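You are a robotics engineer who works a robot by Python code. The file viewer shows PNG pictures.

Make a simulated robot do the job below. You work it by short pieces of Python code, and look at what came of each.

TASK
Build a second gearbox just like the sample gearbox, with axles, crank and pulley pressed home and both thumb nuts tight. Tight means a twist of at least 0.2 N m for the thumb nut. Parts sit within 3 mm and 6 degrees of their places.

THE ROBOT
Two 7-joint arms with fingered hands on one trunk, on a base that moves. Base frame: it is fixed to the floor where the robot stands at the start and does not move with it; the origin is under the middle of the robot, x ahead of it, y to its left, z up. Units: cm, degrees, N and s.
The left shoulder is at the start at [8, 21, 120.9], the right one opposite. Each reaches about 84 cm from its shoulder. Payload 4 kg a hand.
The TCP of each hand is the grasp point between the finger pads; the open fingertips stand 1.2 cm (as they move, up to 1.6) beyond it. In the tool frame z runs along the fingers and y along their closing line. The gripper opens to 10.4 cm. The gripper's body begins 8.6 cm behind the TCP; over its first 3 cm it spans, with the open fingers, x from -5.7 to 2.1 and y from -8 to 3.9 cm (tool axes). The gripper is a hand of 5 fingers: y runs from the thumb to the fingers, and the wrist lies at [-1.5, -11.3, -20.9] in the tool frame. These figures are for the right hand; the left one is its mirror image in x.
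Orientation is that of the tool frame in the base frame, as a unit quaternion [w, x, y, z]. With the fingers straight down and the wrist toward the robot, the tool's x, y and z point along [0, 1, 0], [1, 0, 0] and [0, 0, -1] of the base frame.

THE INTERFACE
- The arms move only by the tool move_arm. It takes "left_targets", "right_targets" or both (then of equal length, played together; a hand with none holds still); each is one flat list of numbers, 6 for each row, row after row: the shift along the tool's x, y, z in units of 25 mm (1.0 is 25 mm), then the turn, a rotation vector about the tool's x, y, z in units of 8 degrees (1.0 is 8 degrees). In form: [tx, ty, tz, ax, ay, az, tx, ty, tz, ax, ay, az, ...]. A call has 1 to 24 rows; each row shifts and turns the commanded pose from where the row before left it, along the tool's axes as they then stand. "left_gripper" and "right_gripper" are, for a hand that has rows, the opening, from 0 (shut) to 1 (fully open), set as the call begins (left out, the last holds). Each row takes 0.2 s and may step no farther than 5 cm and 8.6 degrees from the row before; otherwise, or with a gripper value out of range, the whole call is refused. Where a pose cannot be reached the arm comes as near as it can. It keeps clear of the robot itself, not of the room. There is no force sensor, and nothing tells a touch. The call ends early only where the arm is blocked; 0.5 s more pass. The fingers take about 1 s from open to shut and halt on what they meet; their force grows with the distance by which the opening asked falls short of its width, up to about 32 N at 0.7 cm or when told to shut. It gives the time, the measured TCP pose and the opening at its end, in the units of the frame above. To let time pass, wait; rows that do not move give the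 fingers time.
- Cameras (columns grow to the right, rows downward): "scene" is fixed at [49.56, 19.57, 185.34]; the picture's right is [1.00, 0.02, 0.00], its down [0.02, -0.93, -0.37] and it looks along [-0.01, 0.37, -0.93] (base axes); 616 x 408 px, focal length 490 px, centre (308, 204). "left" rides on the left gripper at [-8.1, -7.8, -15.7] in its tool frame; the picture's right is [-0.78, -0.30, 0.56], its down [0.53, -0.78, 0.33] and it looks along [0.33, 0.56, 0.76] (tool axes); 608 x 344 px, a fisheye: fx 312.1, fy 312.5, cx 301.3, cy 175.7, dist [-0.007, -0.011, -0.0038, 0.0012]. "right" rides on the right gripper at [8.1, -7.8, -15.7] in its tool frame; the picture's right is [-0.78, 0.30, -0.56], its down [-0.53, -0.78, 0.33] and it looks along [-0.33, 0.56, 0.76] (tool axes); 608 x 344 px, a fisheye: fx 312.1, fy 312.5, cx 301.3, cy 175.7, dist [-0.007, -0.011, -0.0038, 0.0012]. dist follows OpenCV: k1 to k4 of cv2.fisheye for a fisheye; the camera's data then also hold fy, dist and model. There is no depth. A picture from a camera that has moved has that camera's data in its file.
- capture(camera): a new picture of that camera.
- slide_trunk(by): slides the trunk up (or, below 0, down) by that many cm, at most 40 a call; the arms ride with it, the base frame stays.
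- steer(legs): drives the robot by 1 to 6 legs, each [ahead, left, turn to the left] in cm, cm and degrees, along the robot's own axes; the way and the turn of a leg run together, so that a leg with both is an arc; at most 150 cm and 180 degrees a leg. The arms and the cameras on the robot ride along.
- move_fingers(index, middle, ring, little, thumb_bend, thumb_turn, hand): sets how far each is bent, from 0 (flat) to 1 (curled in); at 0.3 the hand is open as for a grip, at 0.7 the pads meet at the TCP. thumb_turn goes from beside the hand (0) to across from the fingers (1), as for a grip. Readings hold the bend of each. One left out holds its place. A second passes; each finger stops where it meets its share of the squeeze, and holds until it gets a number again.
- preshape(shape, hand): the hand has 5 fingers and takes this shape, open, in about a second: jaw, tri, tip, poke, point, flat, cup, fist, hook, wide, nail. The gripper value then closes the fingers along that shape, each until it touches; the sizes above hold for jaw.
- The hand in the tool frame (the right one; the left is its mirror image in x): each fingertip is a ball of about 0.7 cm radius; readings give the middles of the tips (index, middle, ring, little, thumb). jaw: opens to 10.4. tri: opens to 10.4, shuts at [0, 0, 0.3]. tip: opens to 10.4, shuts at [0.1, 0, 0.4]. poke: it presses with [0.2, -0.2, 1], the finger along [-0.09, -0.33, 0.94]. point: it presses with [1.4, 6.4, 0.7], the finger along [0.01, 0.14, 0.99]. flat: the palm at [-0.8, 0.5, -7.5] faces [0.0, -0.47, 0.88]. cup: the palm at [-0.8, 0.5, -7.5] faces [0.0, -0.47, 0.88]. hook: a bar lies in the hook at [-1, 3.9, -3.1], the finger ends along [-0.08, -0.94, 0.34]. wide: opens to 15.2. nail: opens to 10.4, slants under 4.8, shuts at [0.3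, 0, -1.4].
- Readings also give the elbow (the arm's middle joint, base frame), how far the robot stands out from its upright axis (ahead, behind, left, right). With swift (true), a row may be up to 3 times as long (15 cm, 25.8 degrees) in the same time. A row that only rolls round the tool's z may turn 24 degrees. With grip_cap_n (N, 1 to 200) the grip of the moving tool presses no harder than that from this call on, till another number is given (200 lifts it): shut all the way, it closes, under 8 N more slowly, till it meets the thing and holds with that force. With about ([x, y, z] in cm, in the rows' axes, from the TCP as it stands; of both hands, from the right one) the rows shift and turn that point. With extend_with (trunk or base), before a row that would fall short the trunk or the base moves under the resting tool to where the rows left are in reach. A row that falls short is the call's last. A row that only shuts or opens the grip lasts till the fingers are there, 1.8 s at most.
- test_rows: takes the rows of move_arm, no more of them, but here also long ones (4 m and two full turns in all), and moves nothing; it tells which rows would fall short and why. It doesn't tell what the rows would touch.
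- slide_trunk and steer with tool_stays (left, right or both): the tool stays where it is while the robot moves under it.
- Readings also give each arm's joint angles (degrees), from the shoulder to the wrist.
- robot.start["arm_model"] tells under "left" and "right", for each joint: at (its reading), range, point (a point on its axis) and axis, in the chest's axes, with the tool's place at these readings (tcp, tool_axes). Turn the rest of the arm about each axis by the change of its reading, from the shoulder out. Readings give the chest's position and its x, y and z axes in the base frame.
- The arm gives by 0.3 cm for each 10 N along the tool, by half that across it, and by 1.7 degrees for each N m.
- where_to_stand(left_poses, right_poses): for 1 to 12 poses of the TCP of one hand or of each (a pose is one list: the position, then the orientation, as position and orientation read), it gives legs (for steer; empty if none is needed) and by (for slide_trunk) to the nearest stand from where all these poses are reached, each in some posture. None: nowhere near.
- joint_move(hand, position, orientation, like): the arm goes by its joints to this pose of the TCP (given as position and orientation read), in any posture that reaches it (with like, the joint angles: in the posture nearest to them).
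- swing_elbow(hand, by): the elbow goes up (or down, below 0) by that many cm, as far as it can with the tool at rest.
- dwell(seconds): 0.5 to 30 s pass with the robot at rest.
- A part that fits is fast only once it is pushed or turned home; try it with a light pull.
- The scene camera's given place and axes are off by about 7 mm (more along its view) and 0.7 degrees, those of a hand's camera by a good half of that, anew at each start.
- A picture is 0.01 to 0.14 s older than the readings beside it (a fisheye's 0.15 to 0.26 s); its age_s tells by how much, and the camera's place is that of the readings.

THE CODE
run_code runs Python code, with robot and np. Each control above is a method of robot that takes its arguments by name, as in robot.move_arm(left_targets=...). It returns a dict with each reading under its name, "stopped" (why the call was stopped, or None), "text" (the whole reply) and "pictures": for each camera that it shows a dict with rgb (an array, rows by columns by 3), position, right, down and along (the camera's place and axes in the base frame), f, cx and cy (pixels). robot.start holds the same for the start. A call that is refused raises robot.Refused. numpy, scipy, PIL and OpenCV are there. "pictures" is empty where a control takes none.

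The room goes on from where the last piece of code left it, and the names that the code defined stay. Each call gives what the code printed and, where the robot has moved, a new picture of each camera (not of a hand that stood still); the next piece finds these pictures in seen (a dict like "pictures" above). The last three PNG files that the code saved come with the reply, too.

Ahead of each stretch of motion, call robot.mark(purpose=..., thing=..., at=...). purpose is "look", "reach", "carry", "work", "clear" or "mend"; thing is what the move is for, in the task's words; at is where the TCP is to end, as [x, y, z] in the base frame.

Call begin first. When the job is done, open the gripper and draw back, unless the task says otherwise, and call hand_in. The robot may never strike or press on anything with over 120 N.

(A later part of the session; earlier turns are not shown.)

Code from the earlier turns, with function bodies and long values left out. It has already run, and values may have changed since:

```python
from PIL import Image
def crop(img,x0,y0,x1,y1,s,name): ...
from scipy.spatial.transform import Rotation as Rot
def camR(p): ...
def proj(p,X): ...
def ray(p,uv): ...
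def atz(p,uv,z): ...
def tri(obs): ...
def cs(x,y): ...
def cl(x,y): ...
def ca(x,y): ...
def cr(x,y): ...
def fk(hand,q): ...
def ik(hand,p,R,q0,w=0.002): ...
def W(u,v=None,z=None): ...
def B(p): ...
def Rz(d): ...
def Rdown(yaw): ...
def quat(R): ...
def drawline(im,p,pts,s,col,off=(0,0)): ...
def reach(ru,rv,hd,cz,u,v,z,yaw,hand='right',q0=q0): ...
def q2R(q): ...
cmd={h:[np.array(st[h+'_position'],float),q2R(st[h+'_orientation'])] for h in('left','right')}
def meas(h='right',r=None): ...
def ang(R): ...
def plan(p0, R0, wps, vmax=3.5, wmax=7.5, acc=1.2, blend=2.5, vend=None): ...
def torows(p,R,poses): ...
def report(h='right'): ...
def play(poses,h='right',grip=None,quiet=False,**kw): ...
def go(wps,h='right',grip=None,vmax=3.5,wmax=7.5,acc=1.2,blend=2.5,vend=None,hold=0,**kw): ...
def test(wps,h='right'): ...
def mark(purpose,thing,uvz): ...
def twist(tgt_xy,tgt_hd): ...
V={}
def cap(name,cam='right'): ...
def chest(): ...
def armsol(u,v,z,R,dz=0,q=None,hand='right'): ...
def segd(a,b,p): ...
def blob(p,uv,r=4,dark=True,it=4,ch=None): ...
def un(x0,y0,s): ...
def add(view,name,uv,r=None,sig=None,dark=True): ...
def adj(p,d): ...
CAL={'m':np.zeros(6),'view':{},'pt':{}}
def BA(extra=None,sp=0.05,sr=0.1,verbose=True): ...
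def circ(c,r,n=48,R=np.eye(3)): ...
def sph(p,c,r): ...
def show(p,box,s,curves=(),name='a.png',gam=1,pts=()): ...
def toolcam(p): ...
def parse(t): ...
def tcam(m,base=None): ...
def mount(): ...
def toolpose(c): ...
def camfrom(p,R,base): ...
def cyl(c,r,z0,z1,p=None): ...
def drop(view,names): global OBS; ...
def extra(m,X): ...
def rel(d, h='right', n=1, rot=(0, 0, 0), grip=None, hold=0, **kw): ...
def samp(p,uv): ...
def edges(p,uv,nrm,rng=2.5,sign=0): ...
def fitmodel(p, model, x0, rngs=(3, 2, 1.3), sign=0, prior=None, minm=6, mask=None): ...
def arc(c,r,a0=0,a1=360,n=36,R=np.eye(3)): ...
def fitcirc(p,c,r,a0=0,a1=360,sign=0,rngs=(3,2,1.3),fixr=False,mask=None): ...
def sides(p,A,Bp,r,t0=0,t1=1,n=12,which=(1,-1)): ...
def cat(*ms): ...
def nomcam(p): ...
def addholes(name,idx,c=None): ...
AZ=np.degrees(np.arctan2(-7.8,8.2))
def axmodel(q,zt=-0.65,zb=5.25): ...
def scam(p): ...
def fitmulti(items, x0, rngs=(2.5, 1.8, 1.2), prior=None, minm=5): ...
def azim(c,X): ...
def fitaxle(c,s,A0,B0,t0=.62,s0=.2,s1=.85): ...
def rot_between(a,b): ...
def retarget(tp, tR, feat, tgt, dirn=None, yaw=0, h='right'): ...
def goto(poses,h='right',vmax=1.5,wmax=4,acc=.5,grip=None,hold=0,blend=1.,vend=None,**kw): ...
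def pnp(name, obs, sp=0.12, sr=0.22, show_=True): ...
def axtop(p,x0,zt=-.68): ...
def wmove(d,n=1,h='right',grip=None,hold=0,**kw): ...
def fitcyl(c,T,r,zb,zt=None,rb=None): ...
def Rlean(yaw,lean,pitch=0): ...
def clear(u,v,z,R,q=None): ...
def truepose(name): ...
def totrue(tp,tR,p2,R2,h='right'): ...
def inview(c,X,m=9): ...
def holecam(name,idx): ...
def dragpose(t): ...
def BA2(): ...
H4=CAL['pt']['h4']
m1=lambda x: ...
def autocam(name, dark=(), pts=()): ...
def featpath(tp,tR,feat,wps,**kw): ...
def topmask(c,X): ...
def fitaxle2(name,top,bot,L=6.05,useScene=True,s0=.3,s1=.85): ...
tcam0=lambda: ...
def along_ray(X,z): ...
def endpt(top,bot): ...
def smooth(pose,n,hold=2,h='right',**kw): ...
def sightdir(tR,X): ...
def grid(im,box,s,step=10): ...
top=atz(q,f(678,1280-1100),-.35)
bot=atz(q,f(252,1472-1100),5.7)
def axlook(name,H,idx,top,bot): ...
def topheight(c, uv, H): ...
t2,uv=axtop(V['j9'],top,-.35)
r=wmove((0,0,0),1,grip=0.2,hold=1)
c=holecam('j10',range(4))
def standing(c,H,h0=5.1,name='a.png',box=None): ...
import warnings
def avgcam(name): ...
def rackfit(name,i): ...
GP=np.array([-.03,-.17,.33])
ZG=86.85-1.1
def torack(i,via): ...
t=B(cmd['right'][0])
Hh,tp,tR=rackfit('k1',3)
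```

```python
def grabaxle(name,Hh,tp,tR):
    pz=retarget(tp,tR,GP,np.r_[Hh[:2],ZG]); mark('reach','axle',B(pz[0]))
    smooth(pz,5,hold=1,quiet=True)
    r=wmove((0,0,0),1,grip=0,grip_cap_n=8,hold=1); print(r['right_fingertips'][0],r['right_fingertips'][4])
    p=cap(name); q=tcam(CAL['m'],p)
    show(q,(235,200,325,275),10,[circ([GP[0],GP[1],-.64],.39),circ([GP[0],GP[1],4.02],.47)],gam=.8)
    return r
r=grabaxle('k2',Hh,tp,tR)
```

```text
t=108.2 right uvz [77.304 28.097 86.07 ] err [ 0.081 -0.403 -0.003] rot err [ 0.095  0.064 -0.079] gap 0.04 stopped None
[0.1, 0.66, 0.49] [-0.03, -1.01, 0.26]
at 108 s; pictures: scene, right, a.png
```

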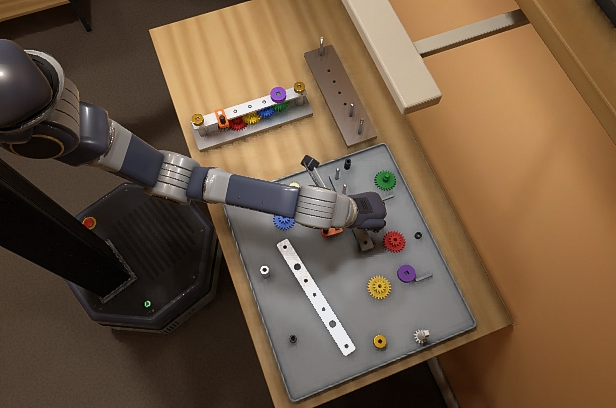

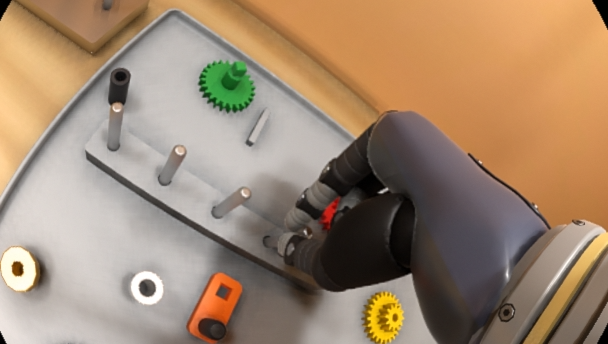

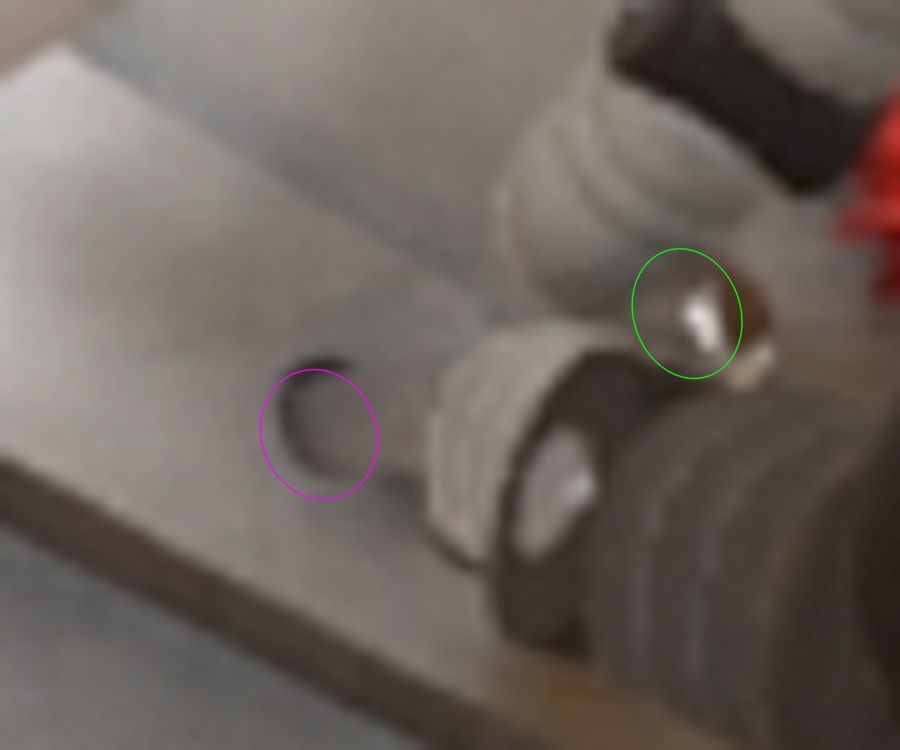

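```python
GP=np.array([.11,-.15,.33])
mark('mend','axle',B(cmd['right'][0])+[.05,-.16,0])
r=wmove((0,0,0),1,grip=0.16,quiet=True)
r=smooth((cmd['right'][0]+W(.05,-.16,0),cmd['right'][1]),3,hold=1)
p=cap('k3'); q=tcam(CAL['m'],p); cvs=[circ([GP[0],GP[1],-.64],.39),circ([GP[0],GP[1],4.02],.47)]
im1=show(q,(235,200,325,275),9,cvs,gam=.8,name=None)
r=wmove((0,0,0),1,grip=0,grip_cap_n=8,hold=1); print(r['right_fingertips'][0],r['right_fingertips'][4])
p=cap('k4'); q=tcam(CAL['m'],p); im2=show(q,(235,200,325,275),9,cvs,gam=.8,name=None)
Image.fromarray(np.hstack([im1,im2])).save('a.png')
```

```text
t=110.7 right uvz [77.148 28.085 86.13 ] err [-0.125 -0.256  0.057] rot err [ 0.254  0.033 -0.079] gap 1.83 stopped None
t=112.0 right uvz [77.156 28.103 86.11 ] err [-0.117 -0.237  0.037] rot err [ 0.254  0.033 -0.079] gap 0.72 stopped None
[0.2, 0.97, 0.42] [-0.05, -0.85, 0.19]
at 112 s; pictures: scene, right, a.png
```

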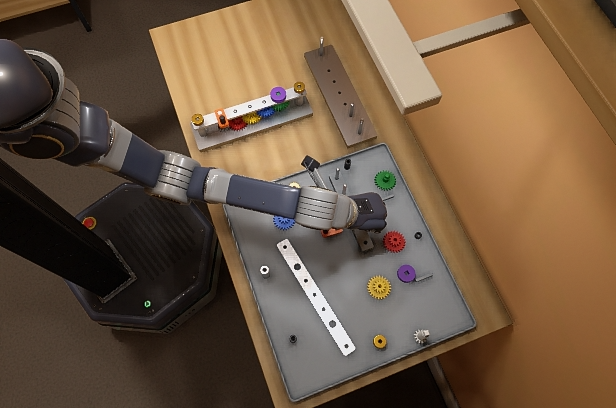

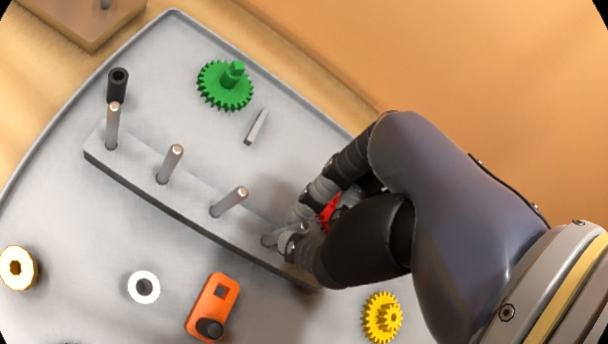

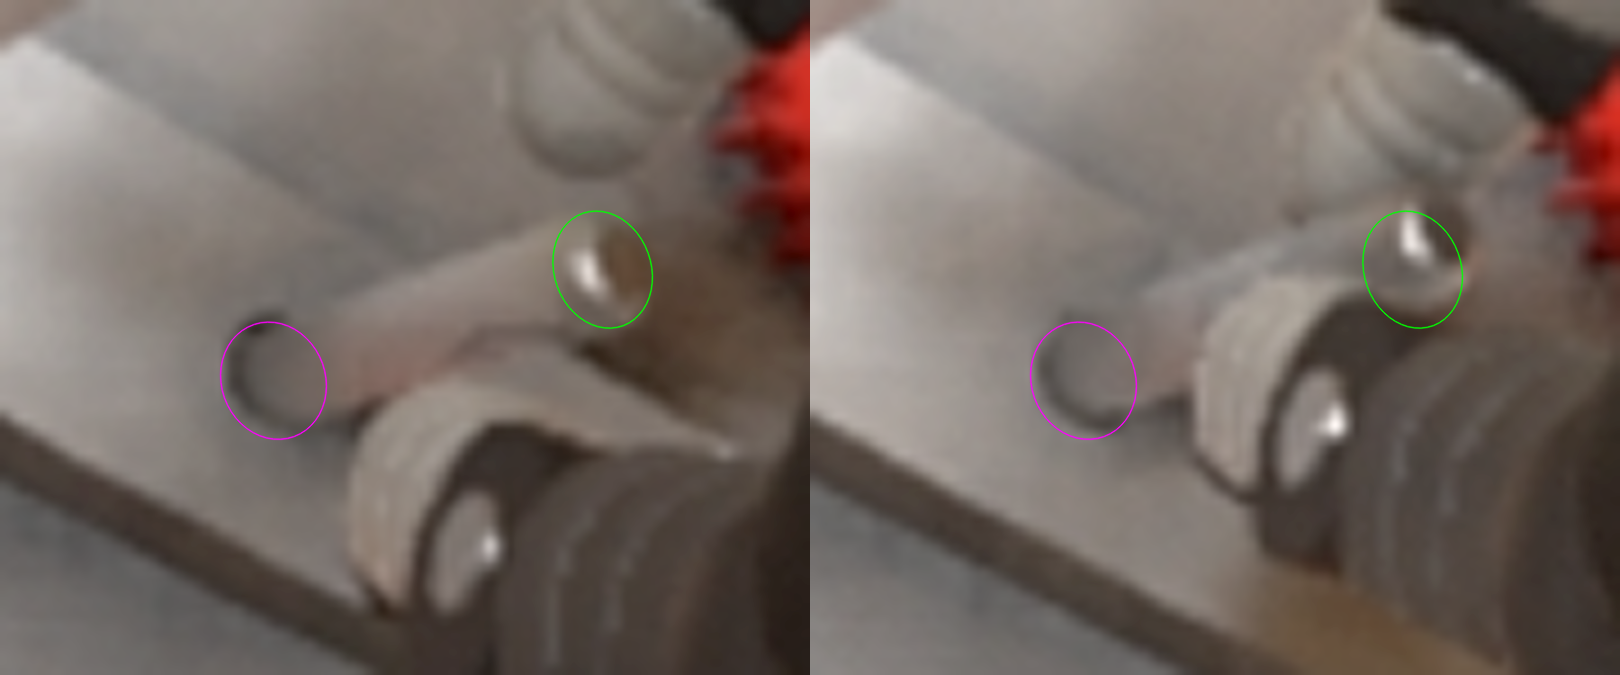

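```python
def tohole(i):
    H=B(CAL['pt']['h%d'%i]); t=B(cmd['right'][0]); e=(H[0]-.0,H[1]+.25,H[2]+5.55+1.5)
    mark('carry','axle',e)
    go([(t[0],t[1],t[2]+3.5)],vmax=1.2,acc=.5,vend=1.2,quiet=True) if False else None
    ps=plan(*cmd['right'],[(W(t[0],t[1],t[2]+2.4),cmd['right'][1])],1.0,4,.5,vend=1.0)
    ps+=plan(*ps[-1],[(W(t[0],t[1]+1,95),Rdown(0)),(W(83,H[1]-3,95),Rdown(0)),(W(e[0],e[1],92.5),Rdown(0)),(W(*e),Rdown(0))],3.2,7,1.1,3,vend=.25)
    r=play(ps+[ps[-1]]); print(r['right_fingertips'][0],r['right_fingertips'][4])
def findaxle(name,zt=-.64,L=6.05):
    q=tcam(CAL['m'],V[name]); best=None
    for dx in np.arange(-.4,.5,.15):
        for dy in np.arange(-.8,.5,.15):
            m=lambda x: cat(arc([x[0],x[1],zt+L],.39,AZ-85,AZ+85,16),sides(q,np.array([.1,-.1,zt]),np.array([x[0],x[1],zt+L]),.39,.65,.97,6))
            a,b=m([dx,dy]); uv=proj(q,a); n=proj(q,b)-uv; n/=np.linalg.norm(n,axis=1)[:,None]
            g=(samp(q,uv+n)-samp(q,uv-n)).sum(1); sc_=np.clip(g,-20,45).mean()
            if best is None or sc_>best[0]: best=(sc_,dx,dy)
    b0=np.array([best[1],best[2],zt+L]); best=None
    for dx in np.arange(-.3,.35,.08):
        for dy in np.arange(-.4,.3,.08):
            a,b=arc([dx,dy,zt],.39,AZ+180-60,AZ+180+80,12); uv=proj(q,a); n=proj(q,b)-uv; n/=np.linalg.norm(n,axis=1)[:,None]
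            g=(samp(q,uv+n)-samp(q,uv-n)).sum(1); sc_=np.clip(g,-20,120).mean()
            if best is None or sc_>best[0]: best=(sc_,dx,dy)
    m=lambda x: cat(arc([x[0],x[1],zt],.39,AZ+180-60,AZ+180+80,12),arc([x[2],x[3],zt+L],.39,AZ-85,AZ+85,16),sides(q,np.r_[x[:2],zt],np.r_[x[2:],zt+L],.39,.62,.97,8))
    x,e,res=fitmodel(q,m,[best[1],best[2],b0[0],b0[1]],rngs=(1.5,1.2),sign=1)
    top,bot=np.r_[x[:2],zt],np.r_[x[2:],zt+L]; print('top',top,'bot',bot,'res %.2f'%res)
    show(q,(230,205,330,275),10,[circ(top,.39),circ(bot,.39)],pts=e,gam=.8)
    return top,bot
tohole(3); H=CAL['pt']['h3']
cap('k5'); c=holecam('k5',range(4)); tp,tR=toolpose(c); top,bot=findaxle('k5')
print('end-hole',B(tp+tR@endpt(top,bot)-H))
```

```text
t=116.9 right uvz [87.049 59.051 88.86 ] err [ 0.175 -0.201  0.013] rot err [ 0.095  0.064 -0.079] gap 0.46 stopped None
[0.11, 0.95, 0.41] [0.05, -0.89, 0.32]
pnp k5 [-0.008  0.026 -0.032 -0.025 -0.062  0.011] rms 0.06
top [ 0.241  0.021 -0.64 ] bot [ 0.468 -0.67   5.41 ] res 0.31
end-hole [-0.52   0.578  1.543]
at 117 s; pictures: scene, right, a.png
```

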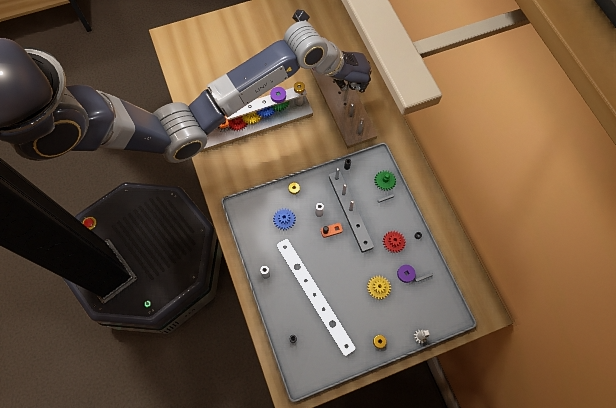

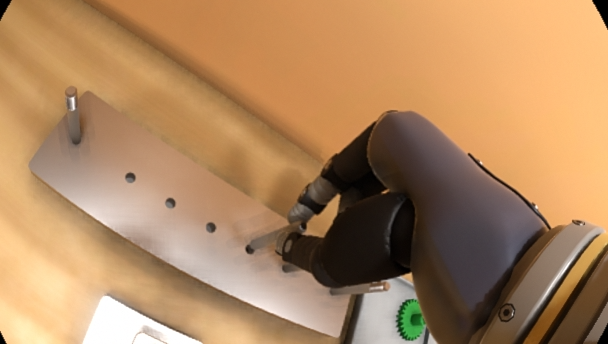

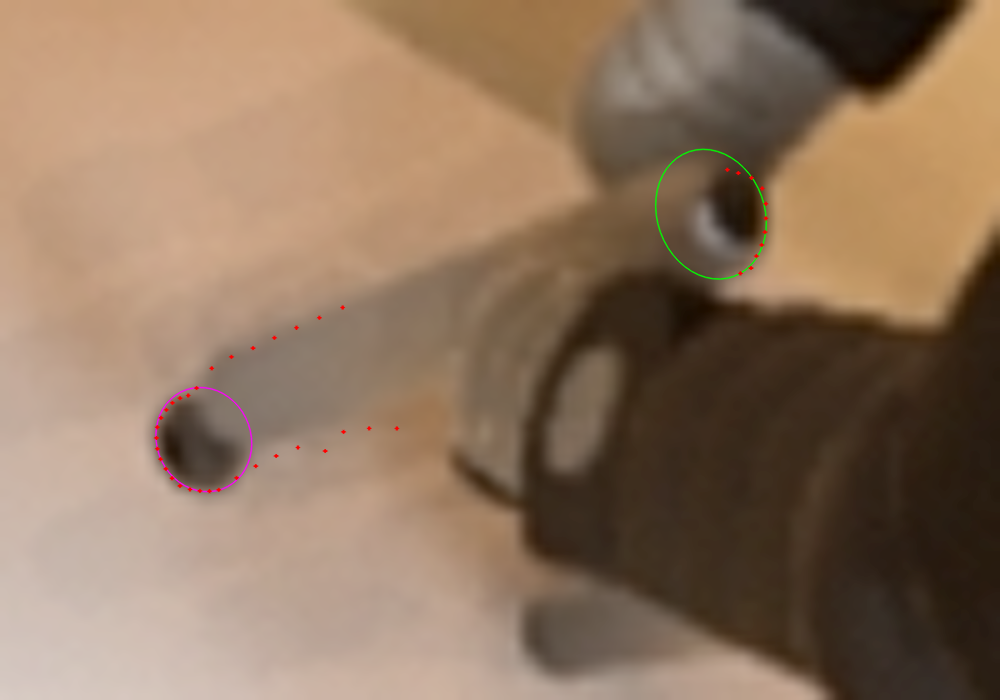

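```python
def refaxle(name,uvt,uvb,H=None,zt=-.64,L=6.05):
    q=tcam(CAL['m'],V[name]); t0=atz(q,uvt,zt); b0=atz(q,uvb,zt+L)
    hu=proj(CAL['C'][name],H)[0] if H is not None else np.array([0,0])
    m=lambda x: cat(arc([x[0],x[1],zt],.39,AZ+180-40,AZ+180+80,12),arc([x[2],x[3],zt+L],.39,AZ-85,AZ+85,16),sides(q,np.r_[x[:2],zt],np.r_[x[2:],zt+L],.39,.55,.97,8))
    x0=np.r_[t0[:2],b0[:2]]
    x,e,res=fitmodel(q,m,x0,rngs=(1.3,1.1),sign=1,mask=lambda uv:np.linalg.norm(uv-hu,axis=1)>6.5,prior=lambda x:(x-x0)/.06)
    top,bot=np.r_[x[:2],zt],np.r_[x[2:],zt+L]; print('top',top,'bot',bot,'res %.2f'%res)
    show(q,(230,205,330,275),10,[circ(top,.39),circ(bot,.39)],'b.png',pts=e,gam=.8)
    return top,bot
f=un(230,205,10); c=holecam('k5',range(3)); tp,tR=toolpose(c)
top,bot=refaxle('k5',f(716,215),f(247,397),H); E_=endpt(top,bot)
print('end-hole',B(tp+tR@E_-H))
pz=retarget(tp,tR,E_,H-sightdir(tR,E_)*.3,bot-top)
mark('carry','axle',B(pz[0])); r=smooth(pz,6)
c,tp,tR=axlook('k6',H,range(3),top,bot)
```

```text
pnp k5 [-0.009  0.024 -0.037 -0.026 -0.056  0.005] rms 0.07
top [ 0.236  0.025 -0.64 ] bot [ 0.284 -0.213  5.41 ] res 0.13
end-hole [-0.054  0.388  1.545]
t=118.7 right uvz [86.64  58.785 87.74 ] err [ 0.044 -0.243  0.131] rot err [ 0.067  0.353 -0.15 ] gap 0.3 stopped None
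pnp k6 [ 0.076  0.011  0.083 -0.019  0.119  0.04 ] rms 0.04
end-hole [-0.273  0.095  0.326] along sight [-0.144 -0.028] tilt [-0.28  -0.079]
at 119 s; pictures: scene, right, b.png, a.png
```

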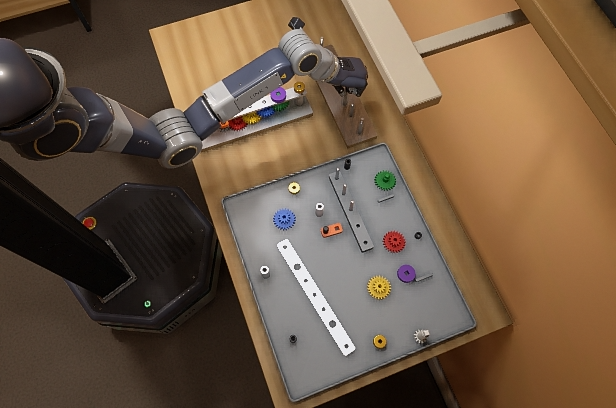

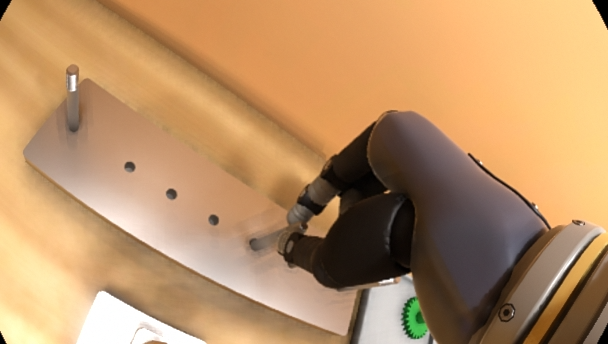

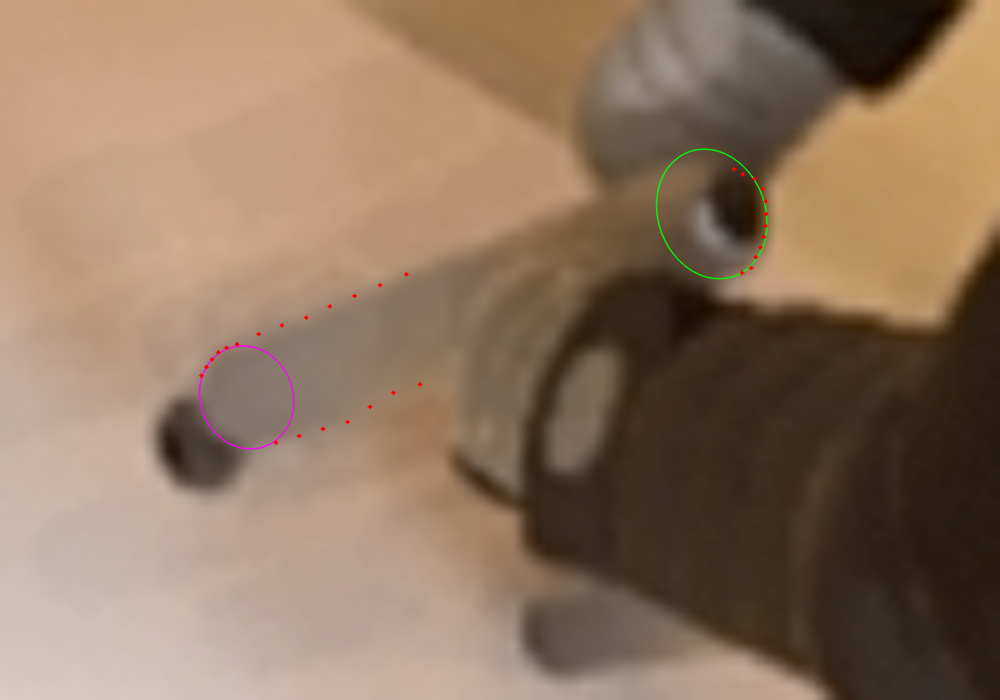

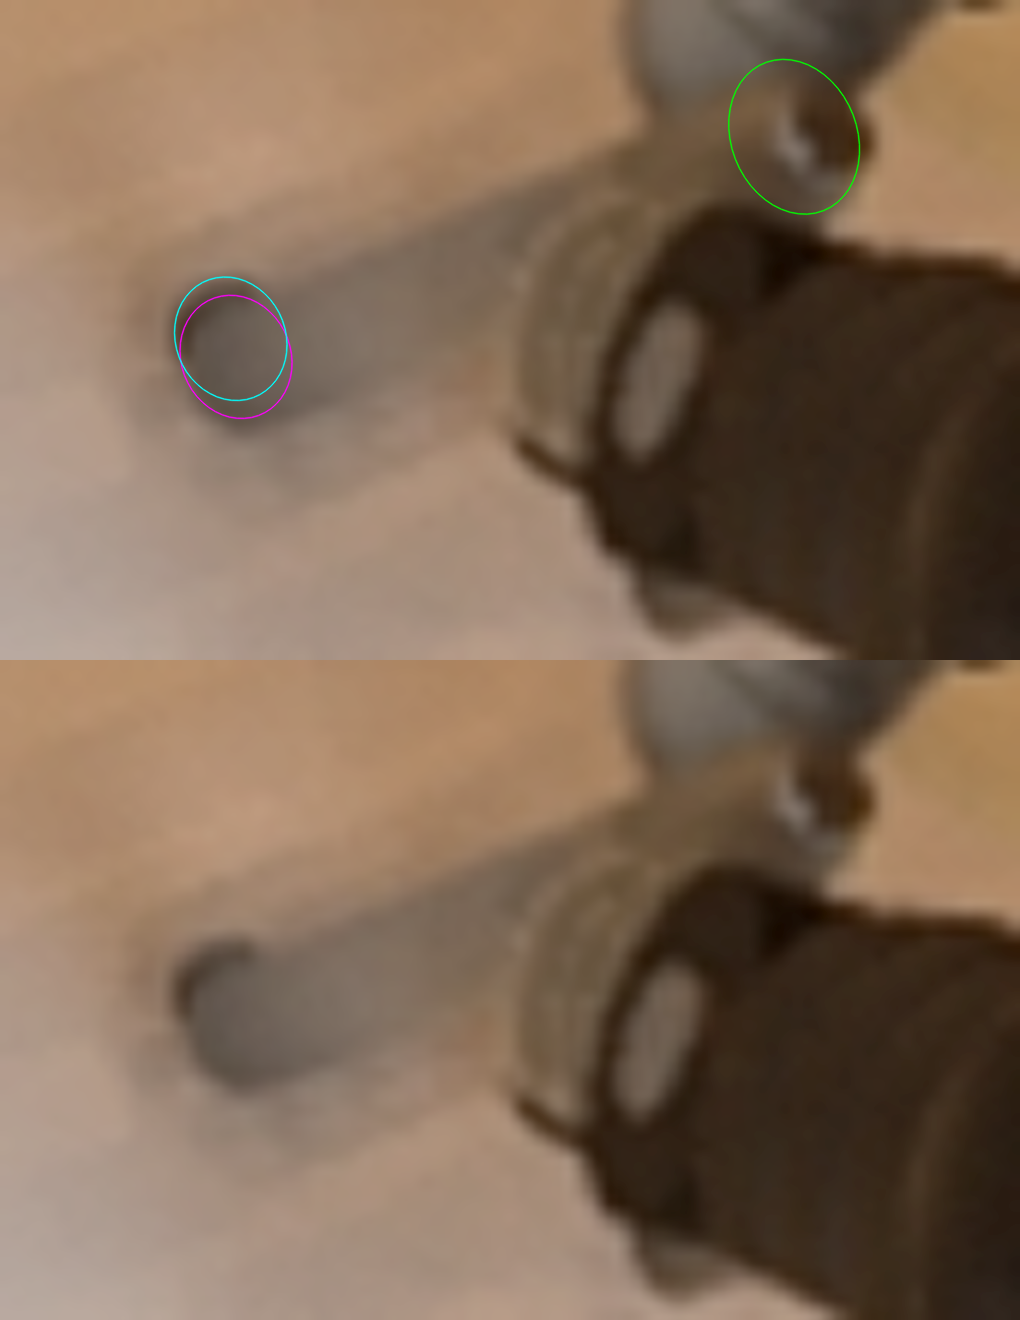

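```python
bot=bot+[-.03,-.03,0]; top=top+[-.04,0,0]; E_=endpt(top,bot)
pz=retarget(tp,tR,E_,H-sightdir(tR,E_)*.08)
mark('carry','axle',B(pz[0])); r=smooth(pz,4); print(r['right_fingertips'][0],r['right_fingertips'][4])
c,tp,tR=axlook('k7',H,range(3),top,bot)
```

```text
t=120.0 right uvz [87.003 59.015 87.41 ] err [0.132 0.022 0.044] rot err [ 0.067  0.353 -0.15 ] gap 0.24 stopped None
[0.1, 0.98, 0.47] [-0.01, -0.93, 0.31]
pnp k7 [-0.075  0.079  0.092 -0.067 -0.061 -0.035] rms 0.04
end-hole [0.058 0.091 0.112] along sight [0.102 0.049] tilt [-0.521  0.113]
at 120 s; pictures: scene, right, a.png
```

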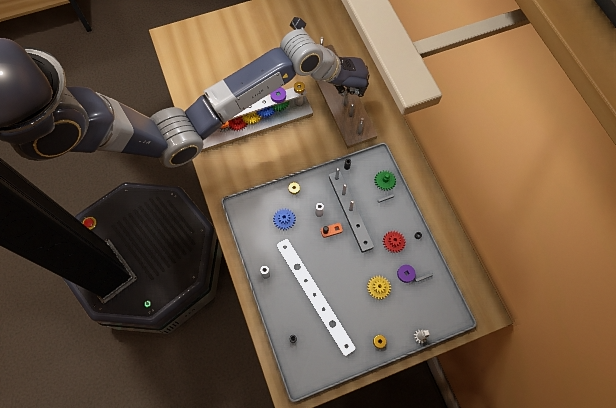

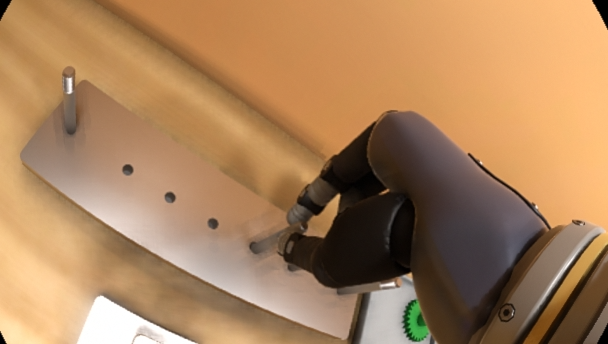

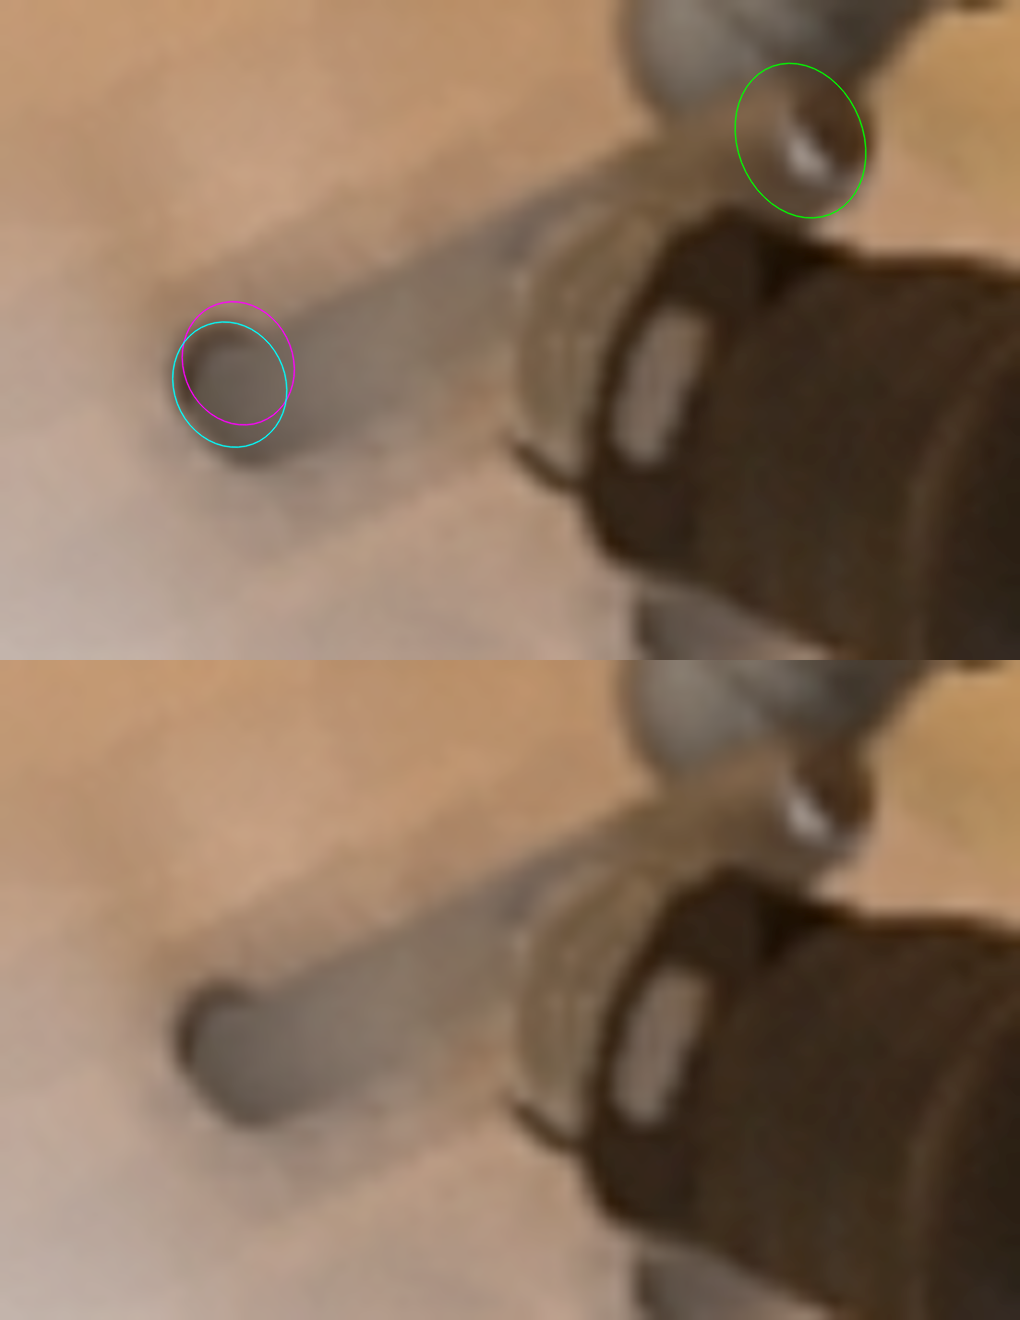

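```python
mark('mend','axle',B(cmd['right'][0])+[0,0,.6])
r=smooth((cmd['right'][0]+W(0,0,.6),cmd['right'][1]),3); print(r['right_fingertips'][0],r['right_fingertips'][4])
c,tp,tR=axlook('k8',H,range(3),top,bot)
```

```text
t=121.1 right uvz [86.961 58.86  87.95 ] err [ 0.091 -0.133 -0.016] rot err [ 0.067  0.353 -0.15 ] gap 0.24 stopped None
[0.1, 0.98, 0.47] [-0.01, -0.93, 0.31]
pnp k8 [-0.014 -0.012 -0.087 -0.003 -0.08   0.056] rms 0.03
end-hole [0.097 0.079 0.666] along sight [ 0.36  -0.171] tilt [-0.48   0.121]
at 121 s; pictures: scene, right, a.png
```

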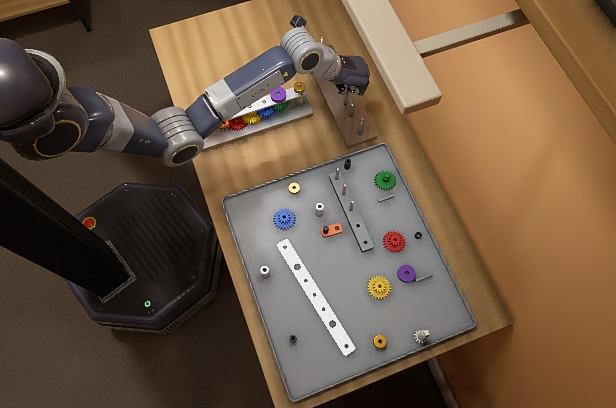

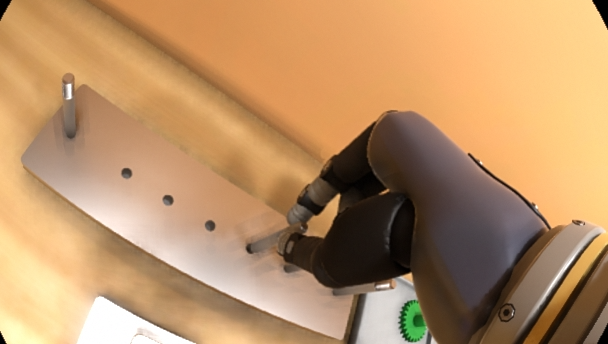

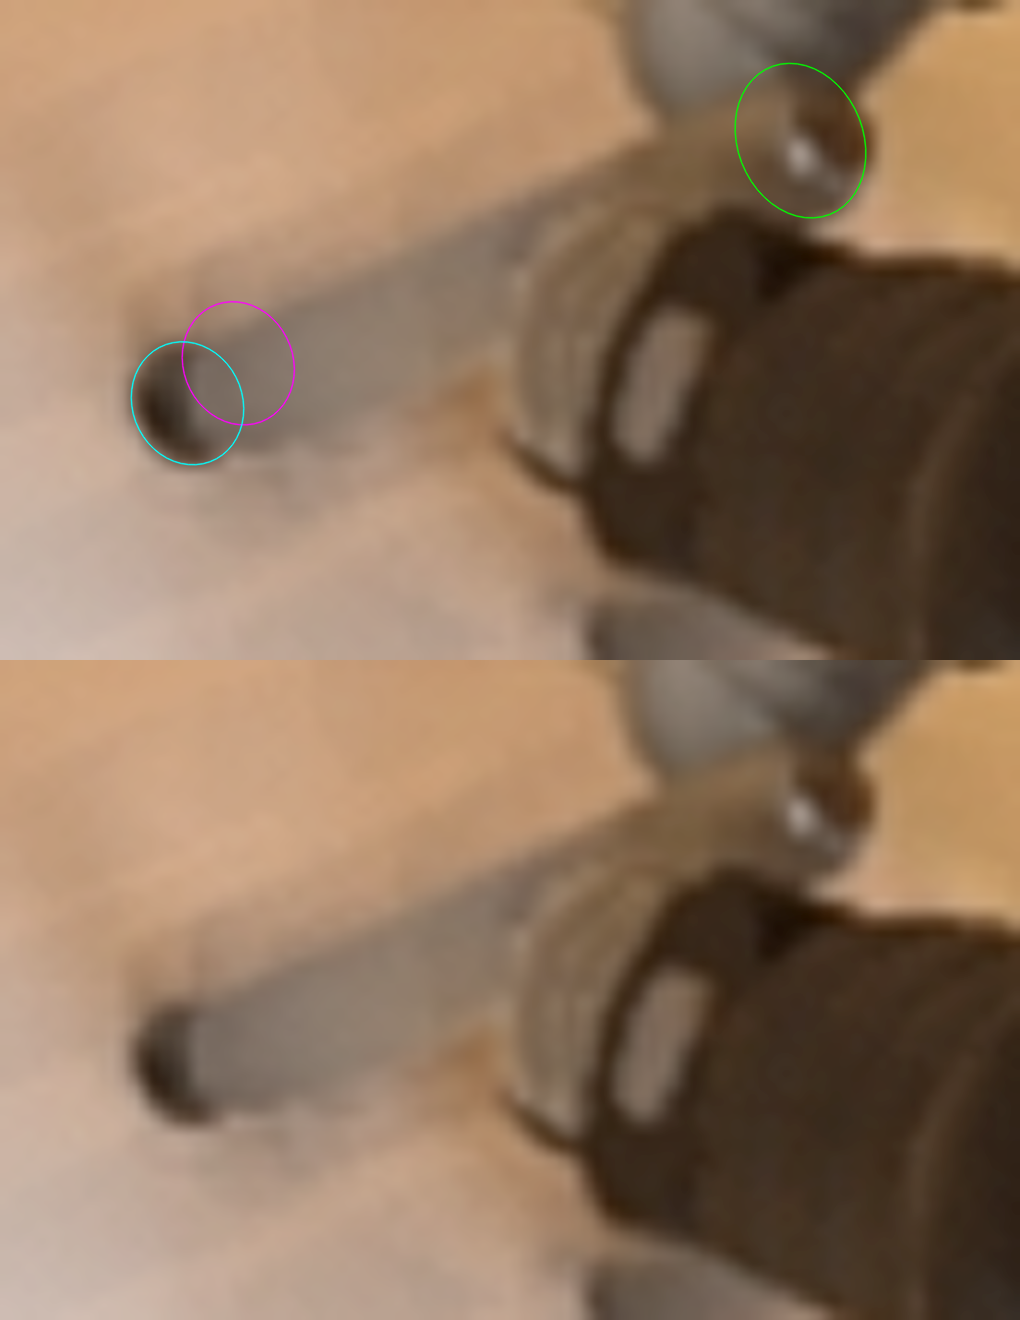

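```python
f=un(235,215,12)
top,bot=refaxle('k8',f(802,142),f(243,388),H,zt=-.45,L=6.12); E_=endpt(top,bot); print('end-hole',B(tp+tR@E_-H))
pz=retarget(tp,tR,E_,H-sightdir(tR,E_)*.22,bot-top)
mark('carry','axle',B(pz[0])); r=smooth(pz,4)
c,tp,tR=axlook('k9',H,range(3),top,bot)
```

```text
top [ 0.064  0.136 -0.45 ] bot [ 0.043 -0.301  5.67 ] res 0.17
end-hole [ 0.044 -0.135  0.406]
t=122.4 right uvz [86.639 59.13  87.9  ] err [ 0.104 -0.018  0.123] rot err [ 0.028  0.294 -0.135] gap 0.24 stopped None
pnp k9 [ 0.042 -0.016 -0.101 -0.062  0.014  0.153] rms 0.03
end-hole [-0.105  0.074  0.288] along sight [ 0.019 -0.035] tilt [ 0.088 -0.067]
at 122 s; pictures: scene, right, b.png, a.png
```

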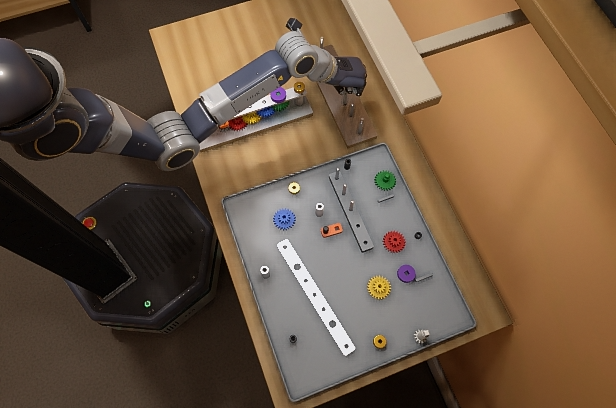

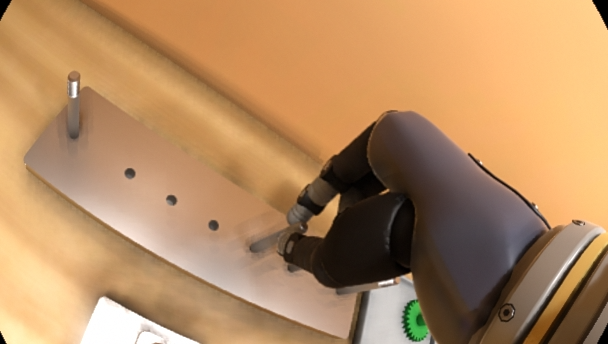

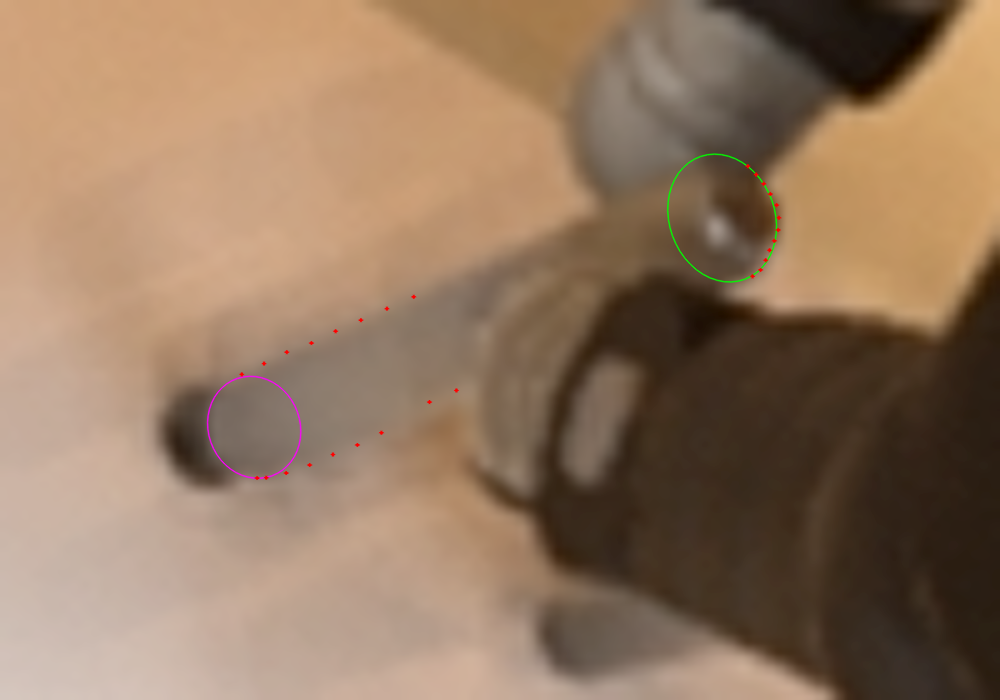

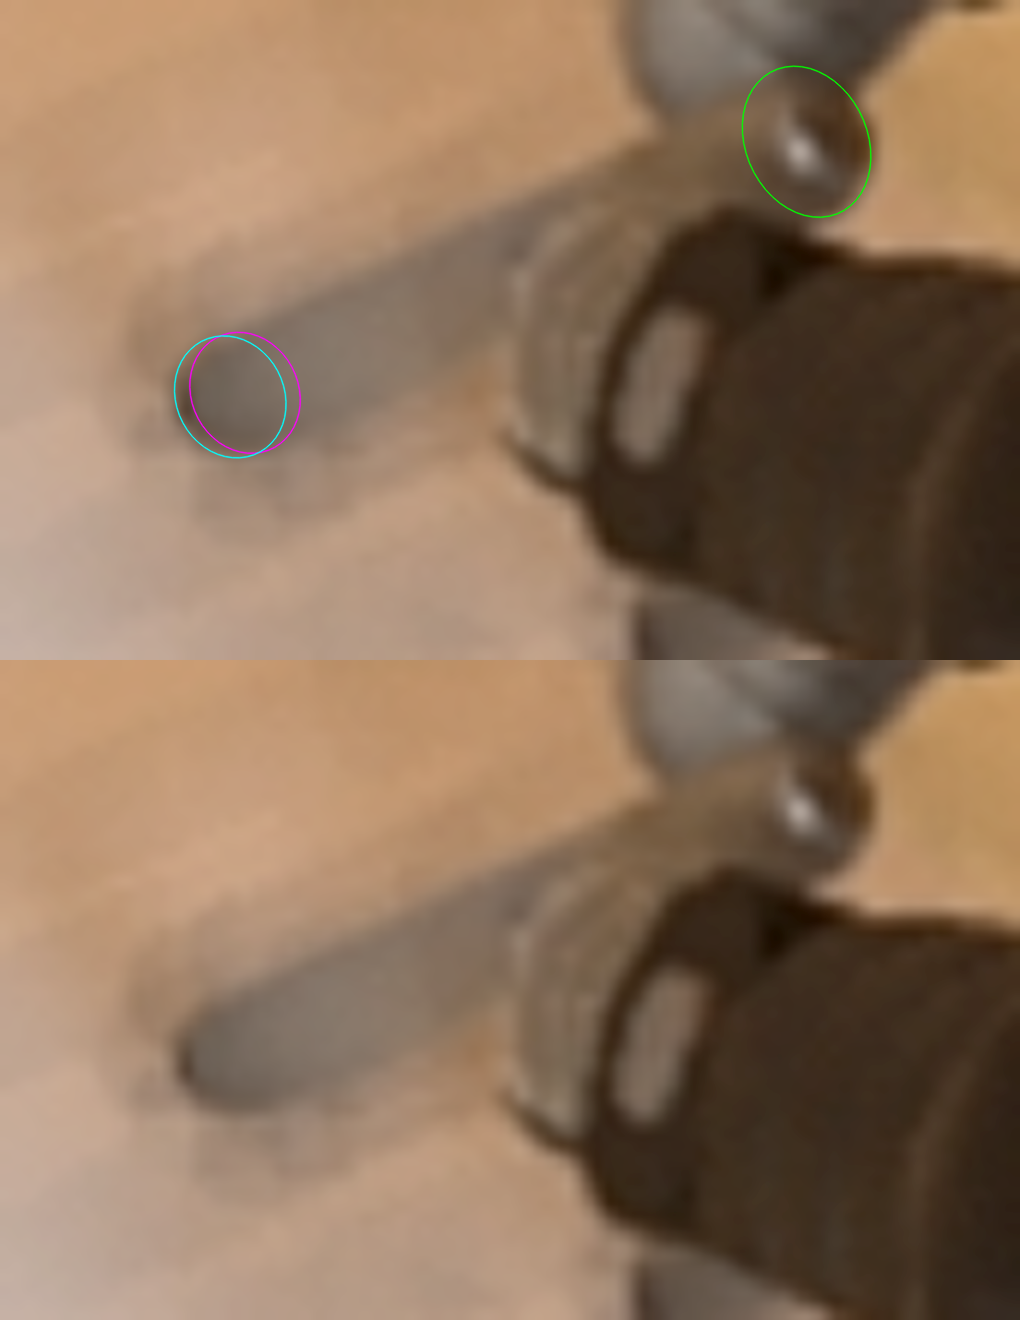

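```python
def enter(tp,tR,E_,H,depth=.55,n=5):
    p1=retarget(tp,tR,E_,H); p2=retarget(tp,tR,E_,H-[0,0,depth]); mark('work','axle',B(p2[0]))
    p0,R0=cmd['right']
    ps=[(p0+(p1[0]-p0)*t,R0) for t in (.3,.75,1)]+[(p1[0]+(p2[0]-p1[0])*t,R0) for t in (.2,.6,1,1)]
    r=play(ps); print(r['right_fingertips'][0],r['right_fingertips'][4])
enter(tp,tR,E_,H)
c,tp,tR=axlook('k10',H,range(3),top,bot)
```

```text
t=123.9 right uvz [86.731 58.931 87.04 ] err [ 0.087 -0.141  0.1  ] rot err [ 0.028  0.294 -0.135] gap 0.24 stopped None
[0.1, 0.98, 0.47] [-0.01, -0.93, 0.31]
pnp k10 [ 0.083 -0.066 -0.046  0.015  0.076  0.156] rms 0.03
end-hole [ 0.033 -0.084 -0.467] along sight [-0.167  0.092] tilt [ 0.148 -0.091]
at 124 s; pictures: scene, right, a.png
```

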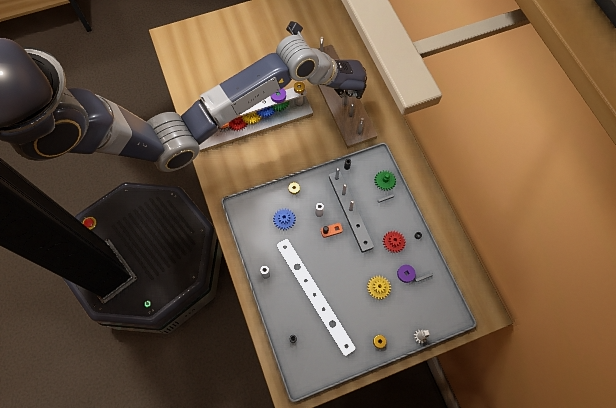

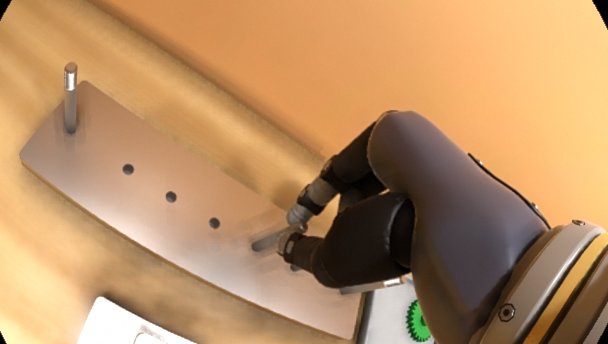

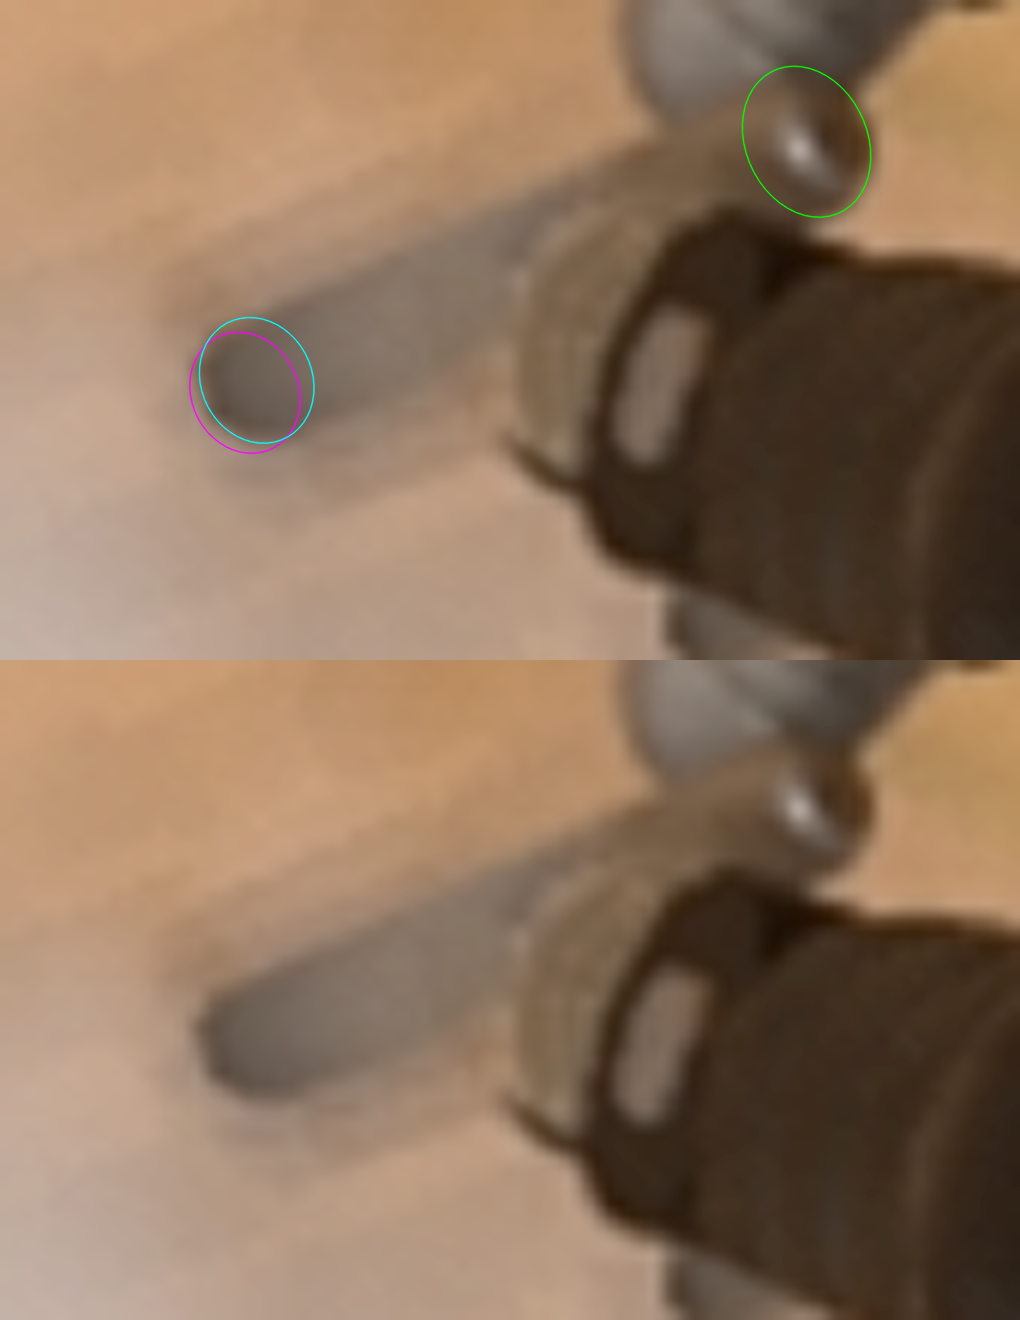

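```python
def seat(dz,dxy=(0,0)):
    mark('work','axle',B(cmd['right'][0])+[*dxy,-dz])
    r=smooth((cmd['right'][0]+W(*dxy,-dz),cmd['right'][1]),4,hold=0)
    mark('clear','axle',B(cmd['right'][0])); r=wmove((0,0,0),1,grip=0.19,quiet=True)
seat(.68,(-.02,.06))
p=cap('k11'); c=holecam('k11',range(3)); print(standing(c,H,name='b.png'))
t=B(cmd['right'][0]); torack(2,[(t[0],t[1],91,0),(82,50,92.5,0)])
cap('l1'); Hh,tp,tR=rackfit('l1',2)
```

```text
t=124.9 right uvz [86.683 59.026 86.33 ] err [ 0.059 -0.107  0.07 ] rot err [ 0.028  0.294 -0.135] gap 0.24 stopped None
pnp k11 [-0.019  0.049 -0.011 -0.103 -0.026  0.077] rms 0.04
(array([ 5.015, -0.006]), np.float64(0.05742524285524925))
t=129.8 right uvz [77.406 32.273 88.24 ] err [ 0.08  -0.128 -0.06 ] rot err [ 0.285  0.192 -0.143] gap 2.09 stopped None
rack hole off map [0.009 0.169] top [-0.097  0.112] res 0.15 n 33
at 130 s; pictures: scene, right, b.png, a.png
```

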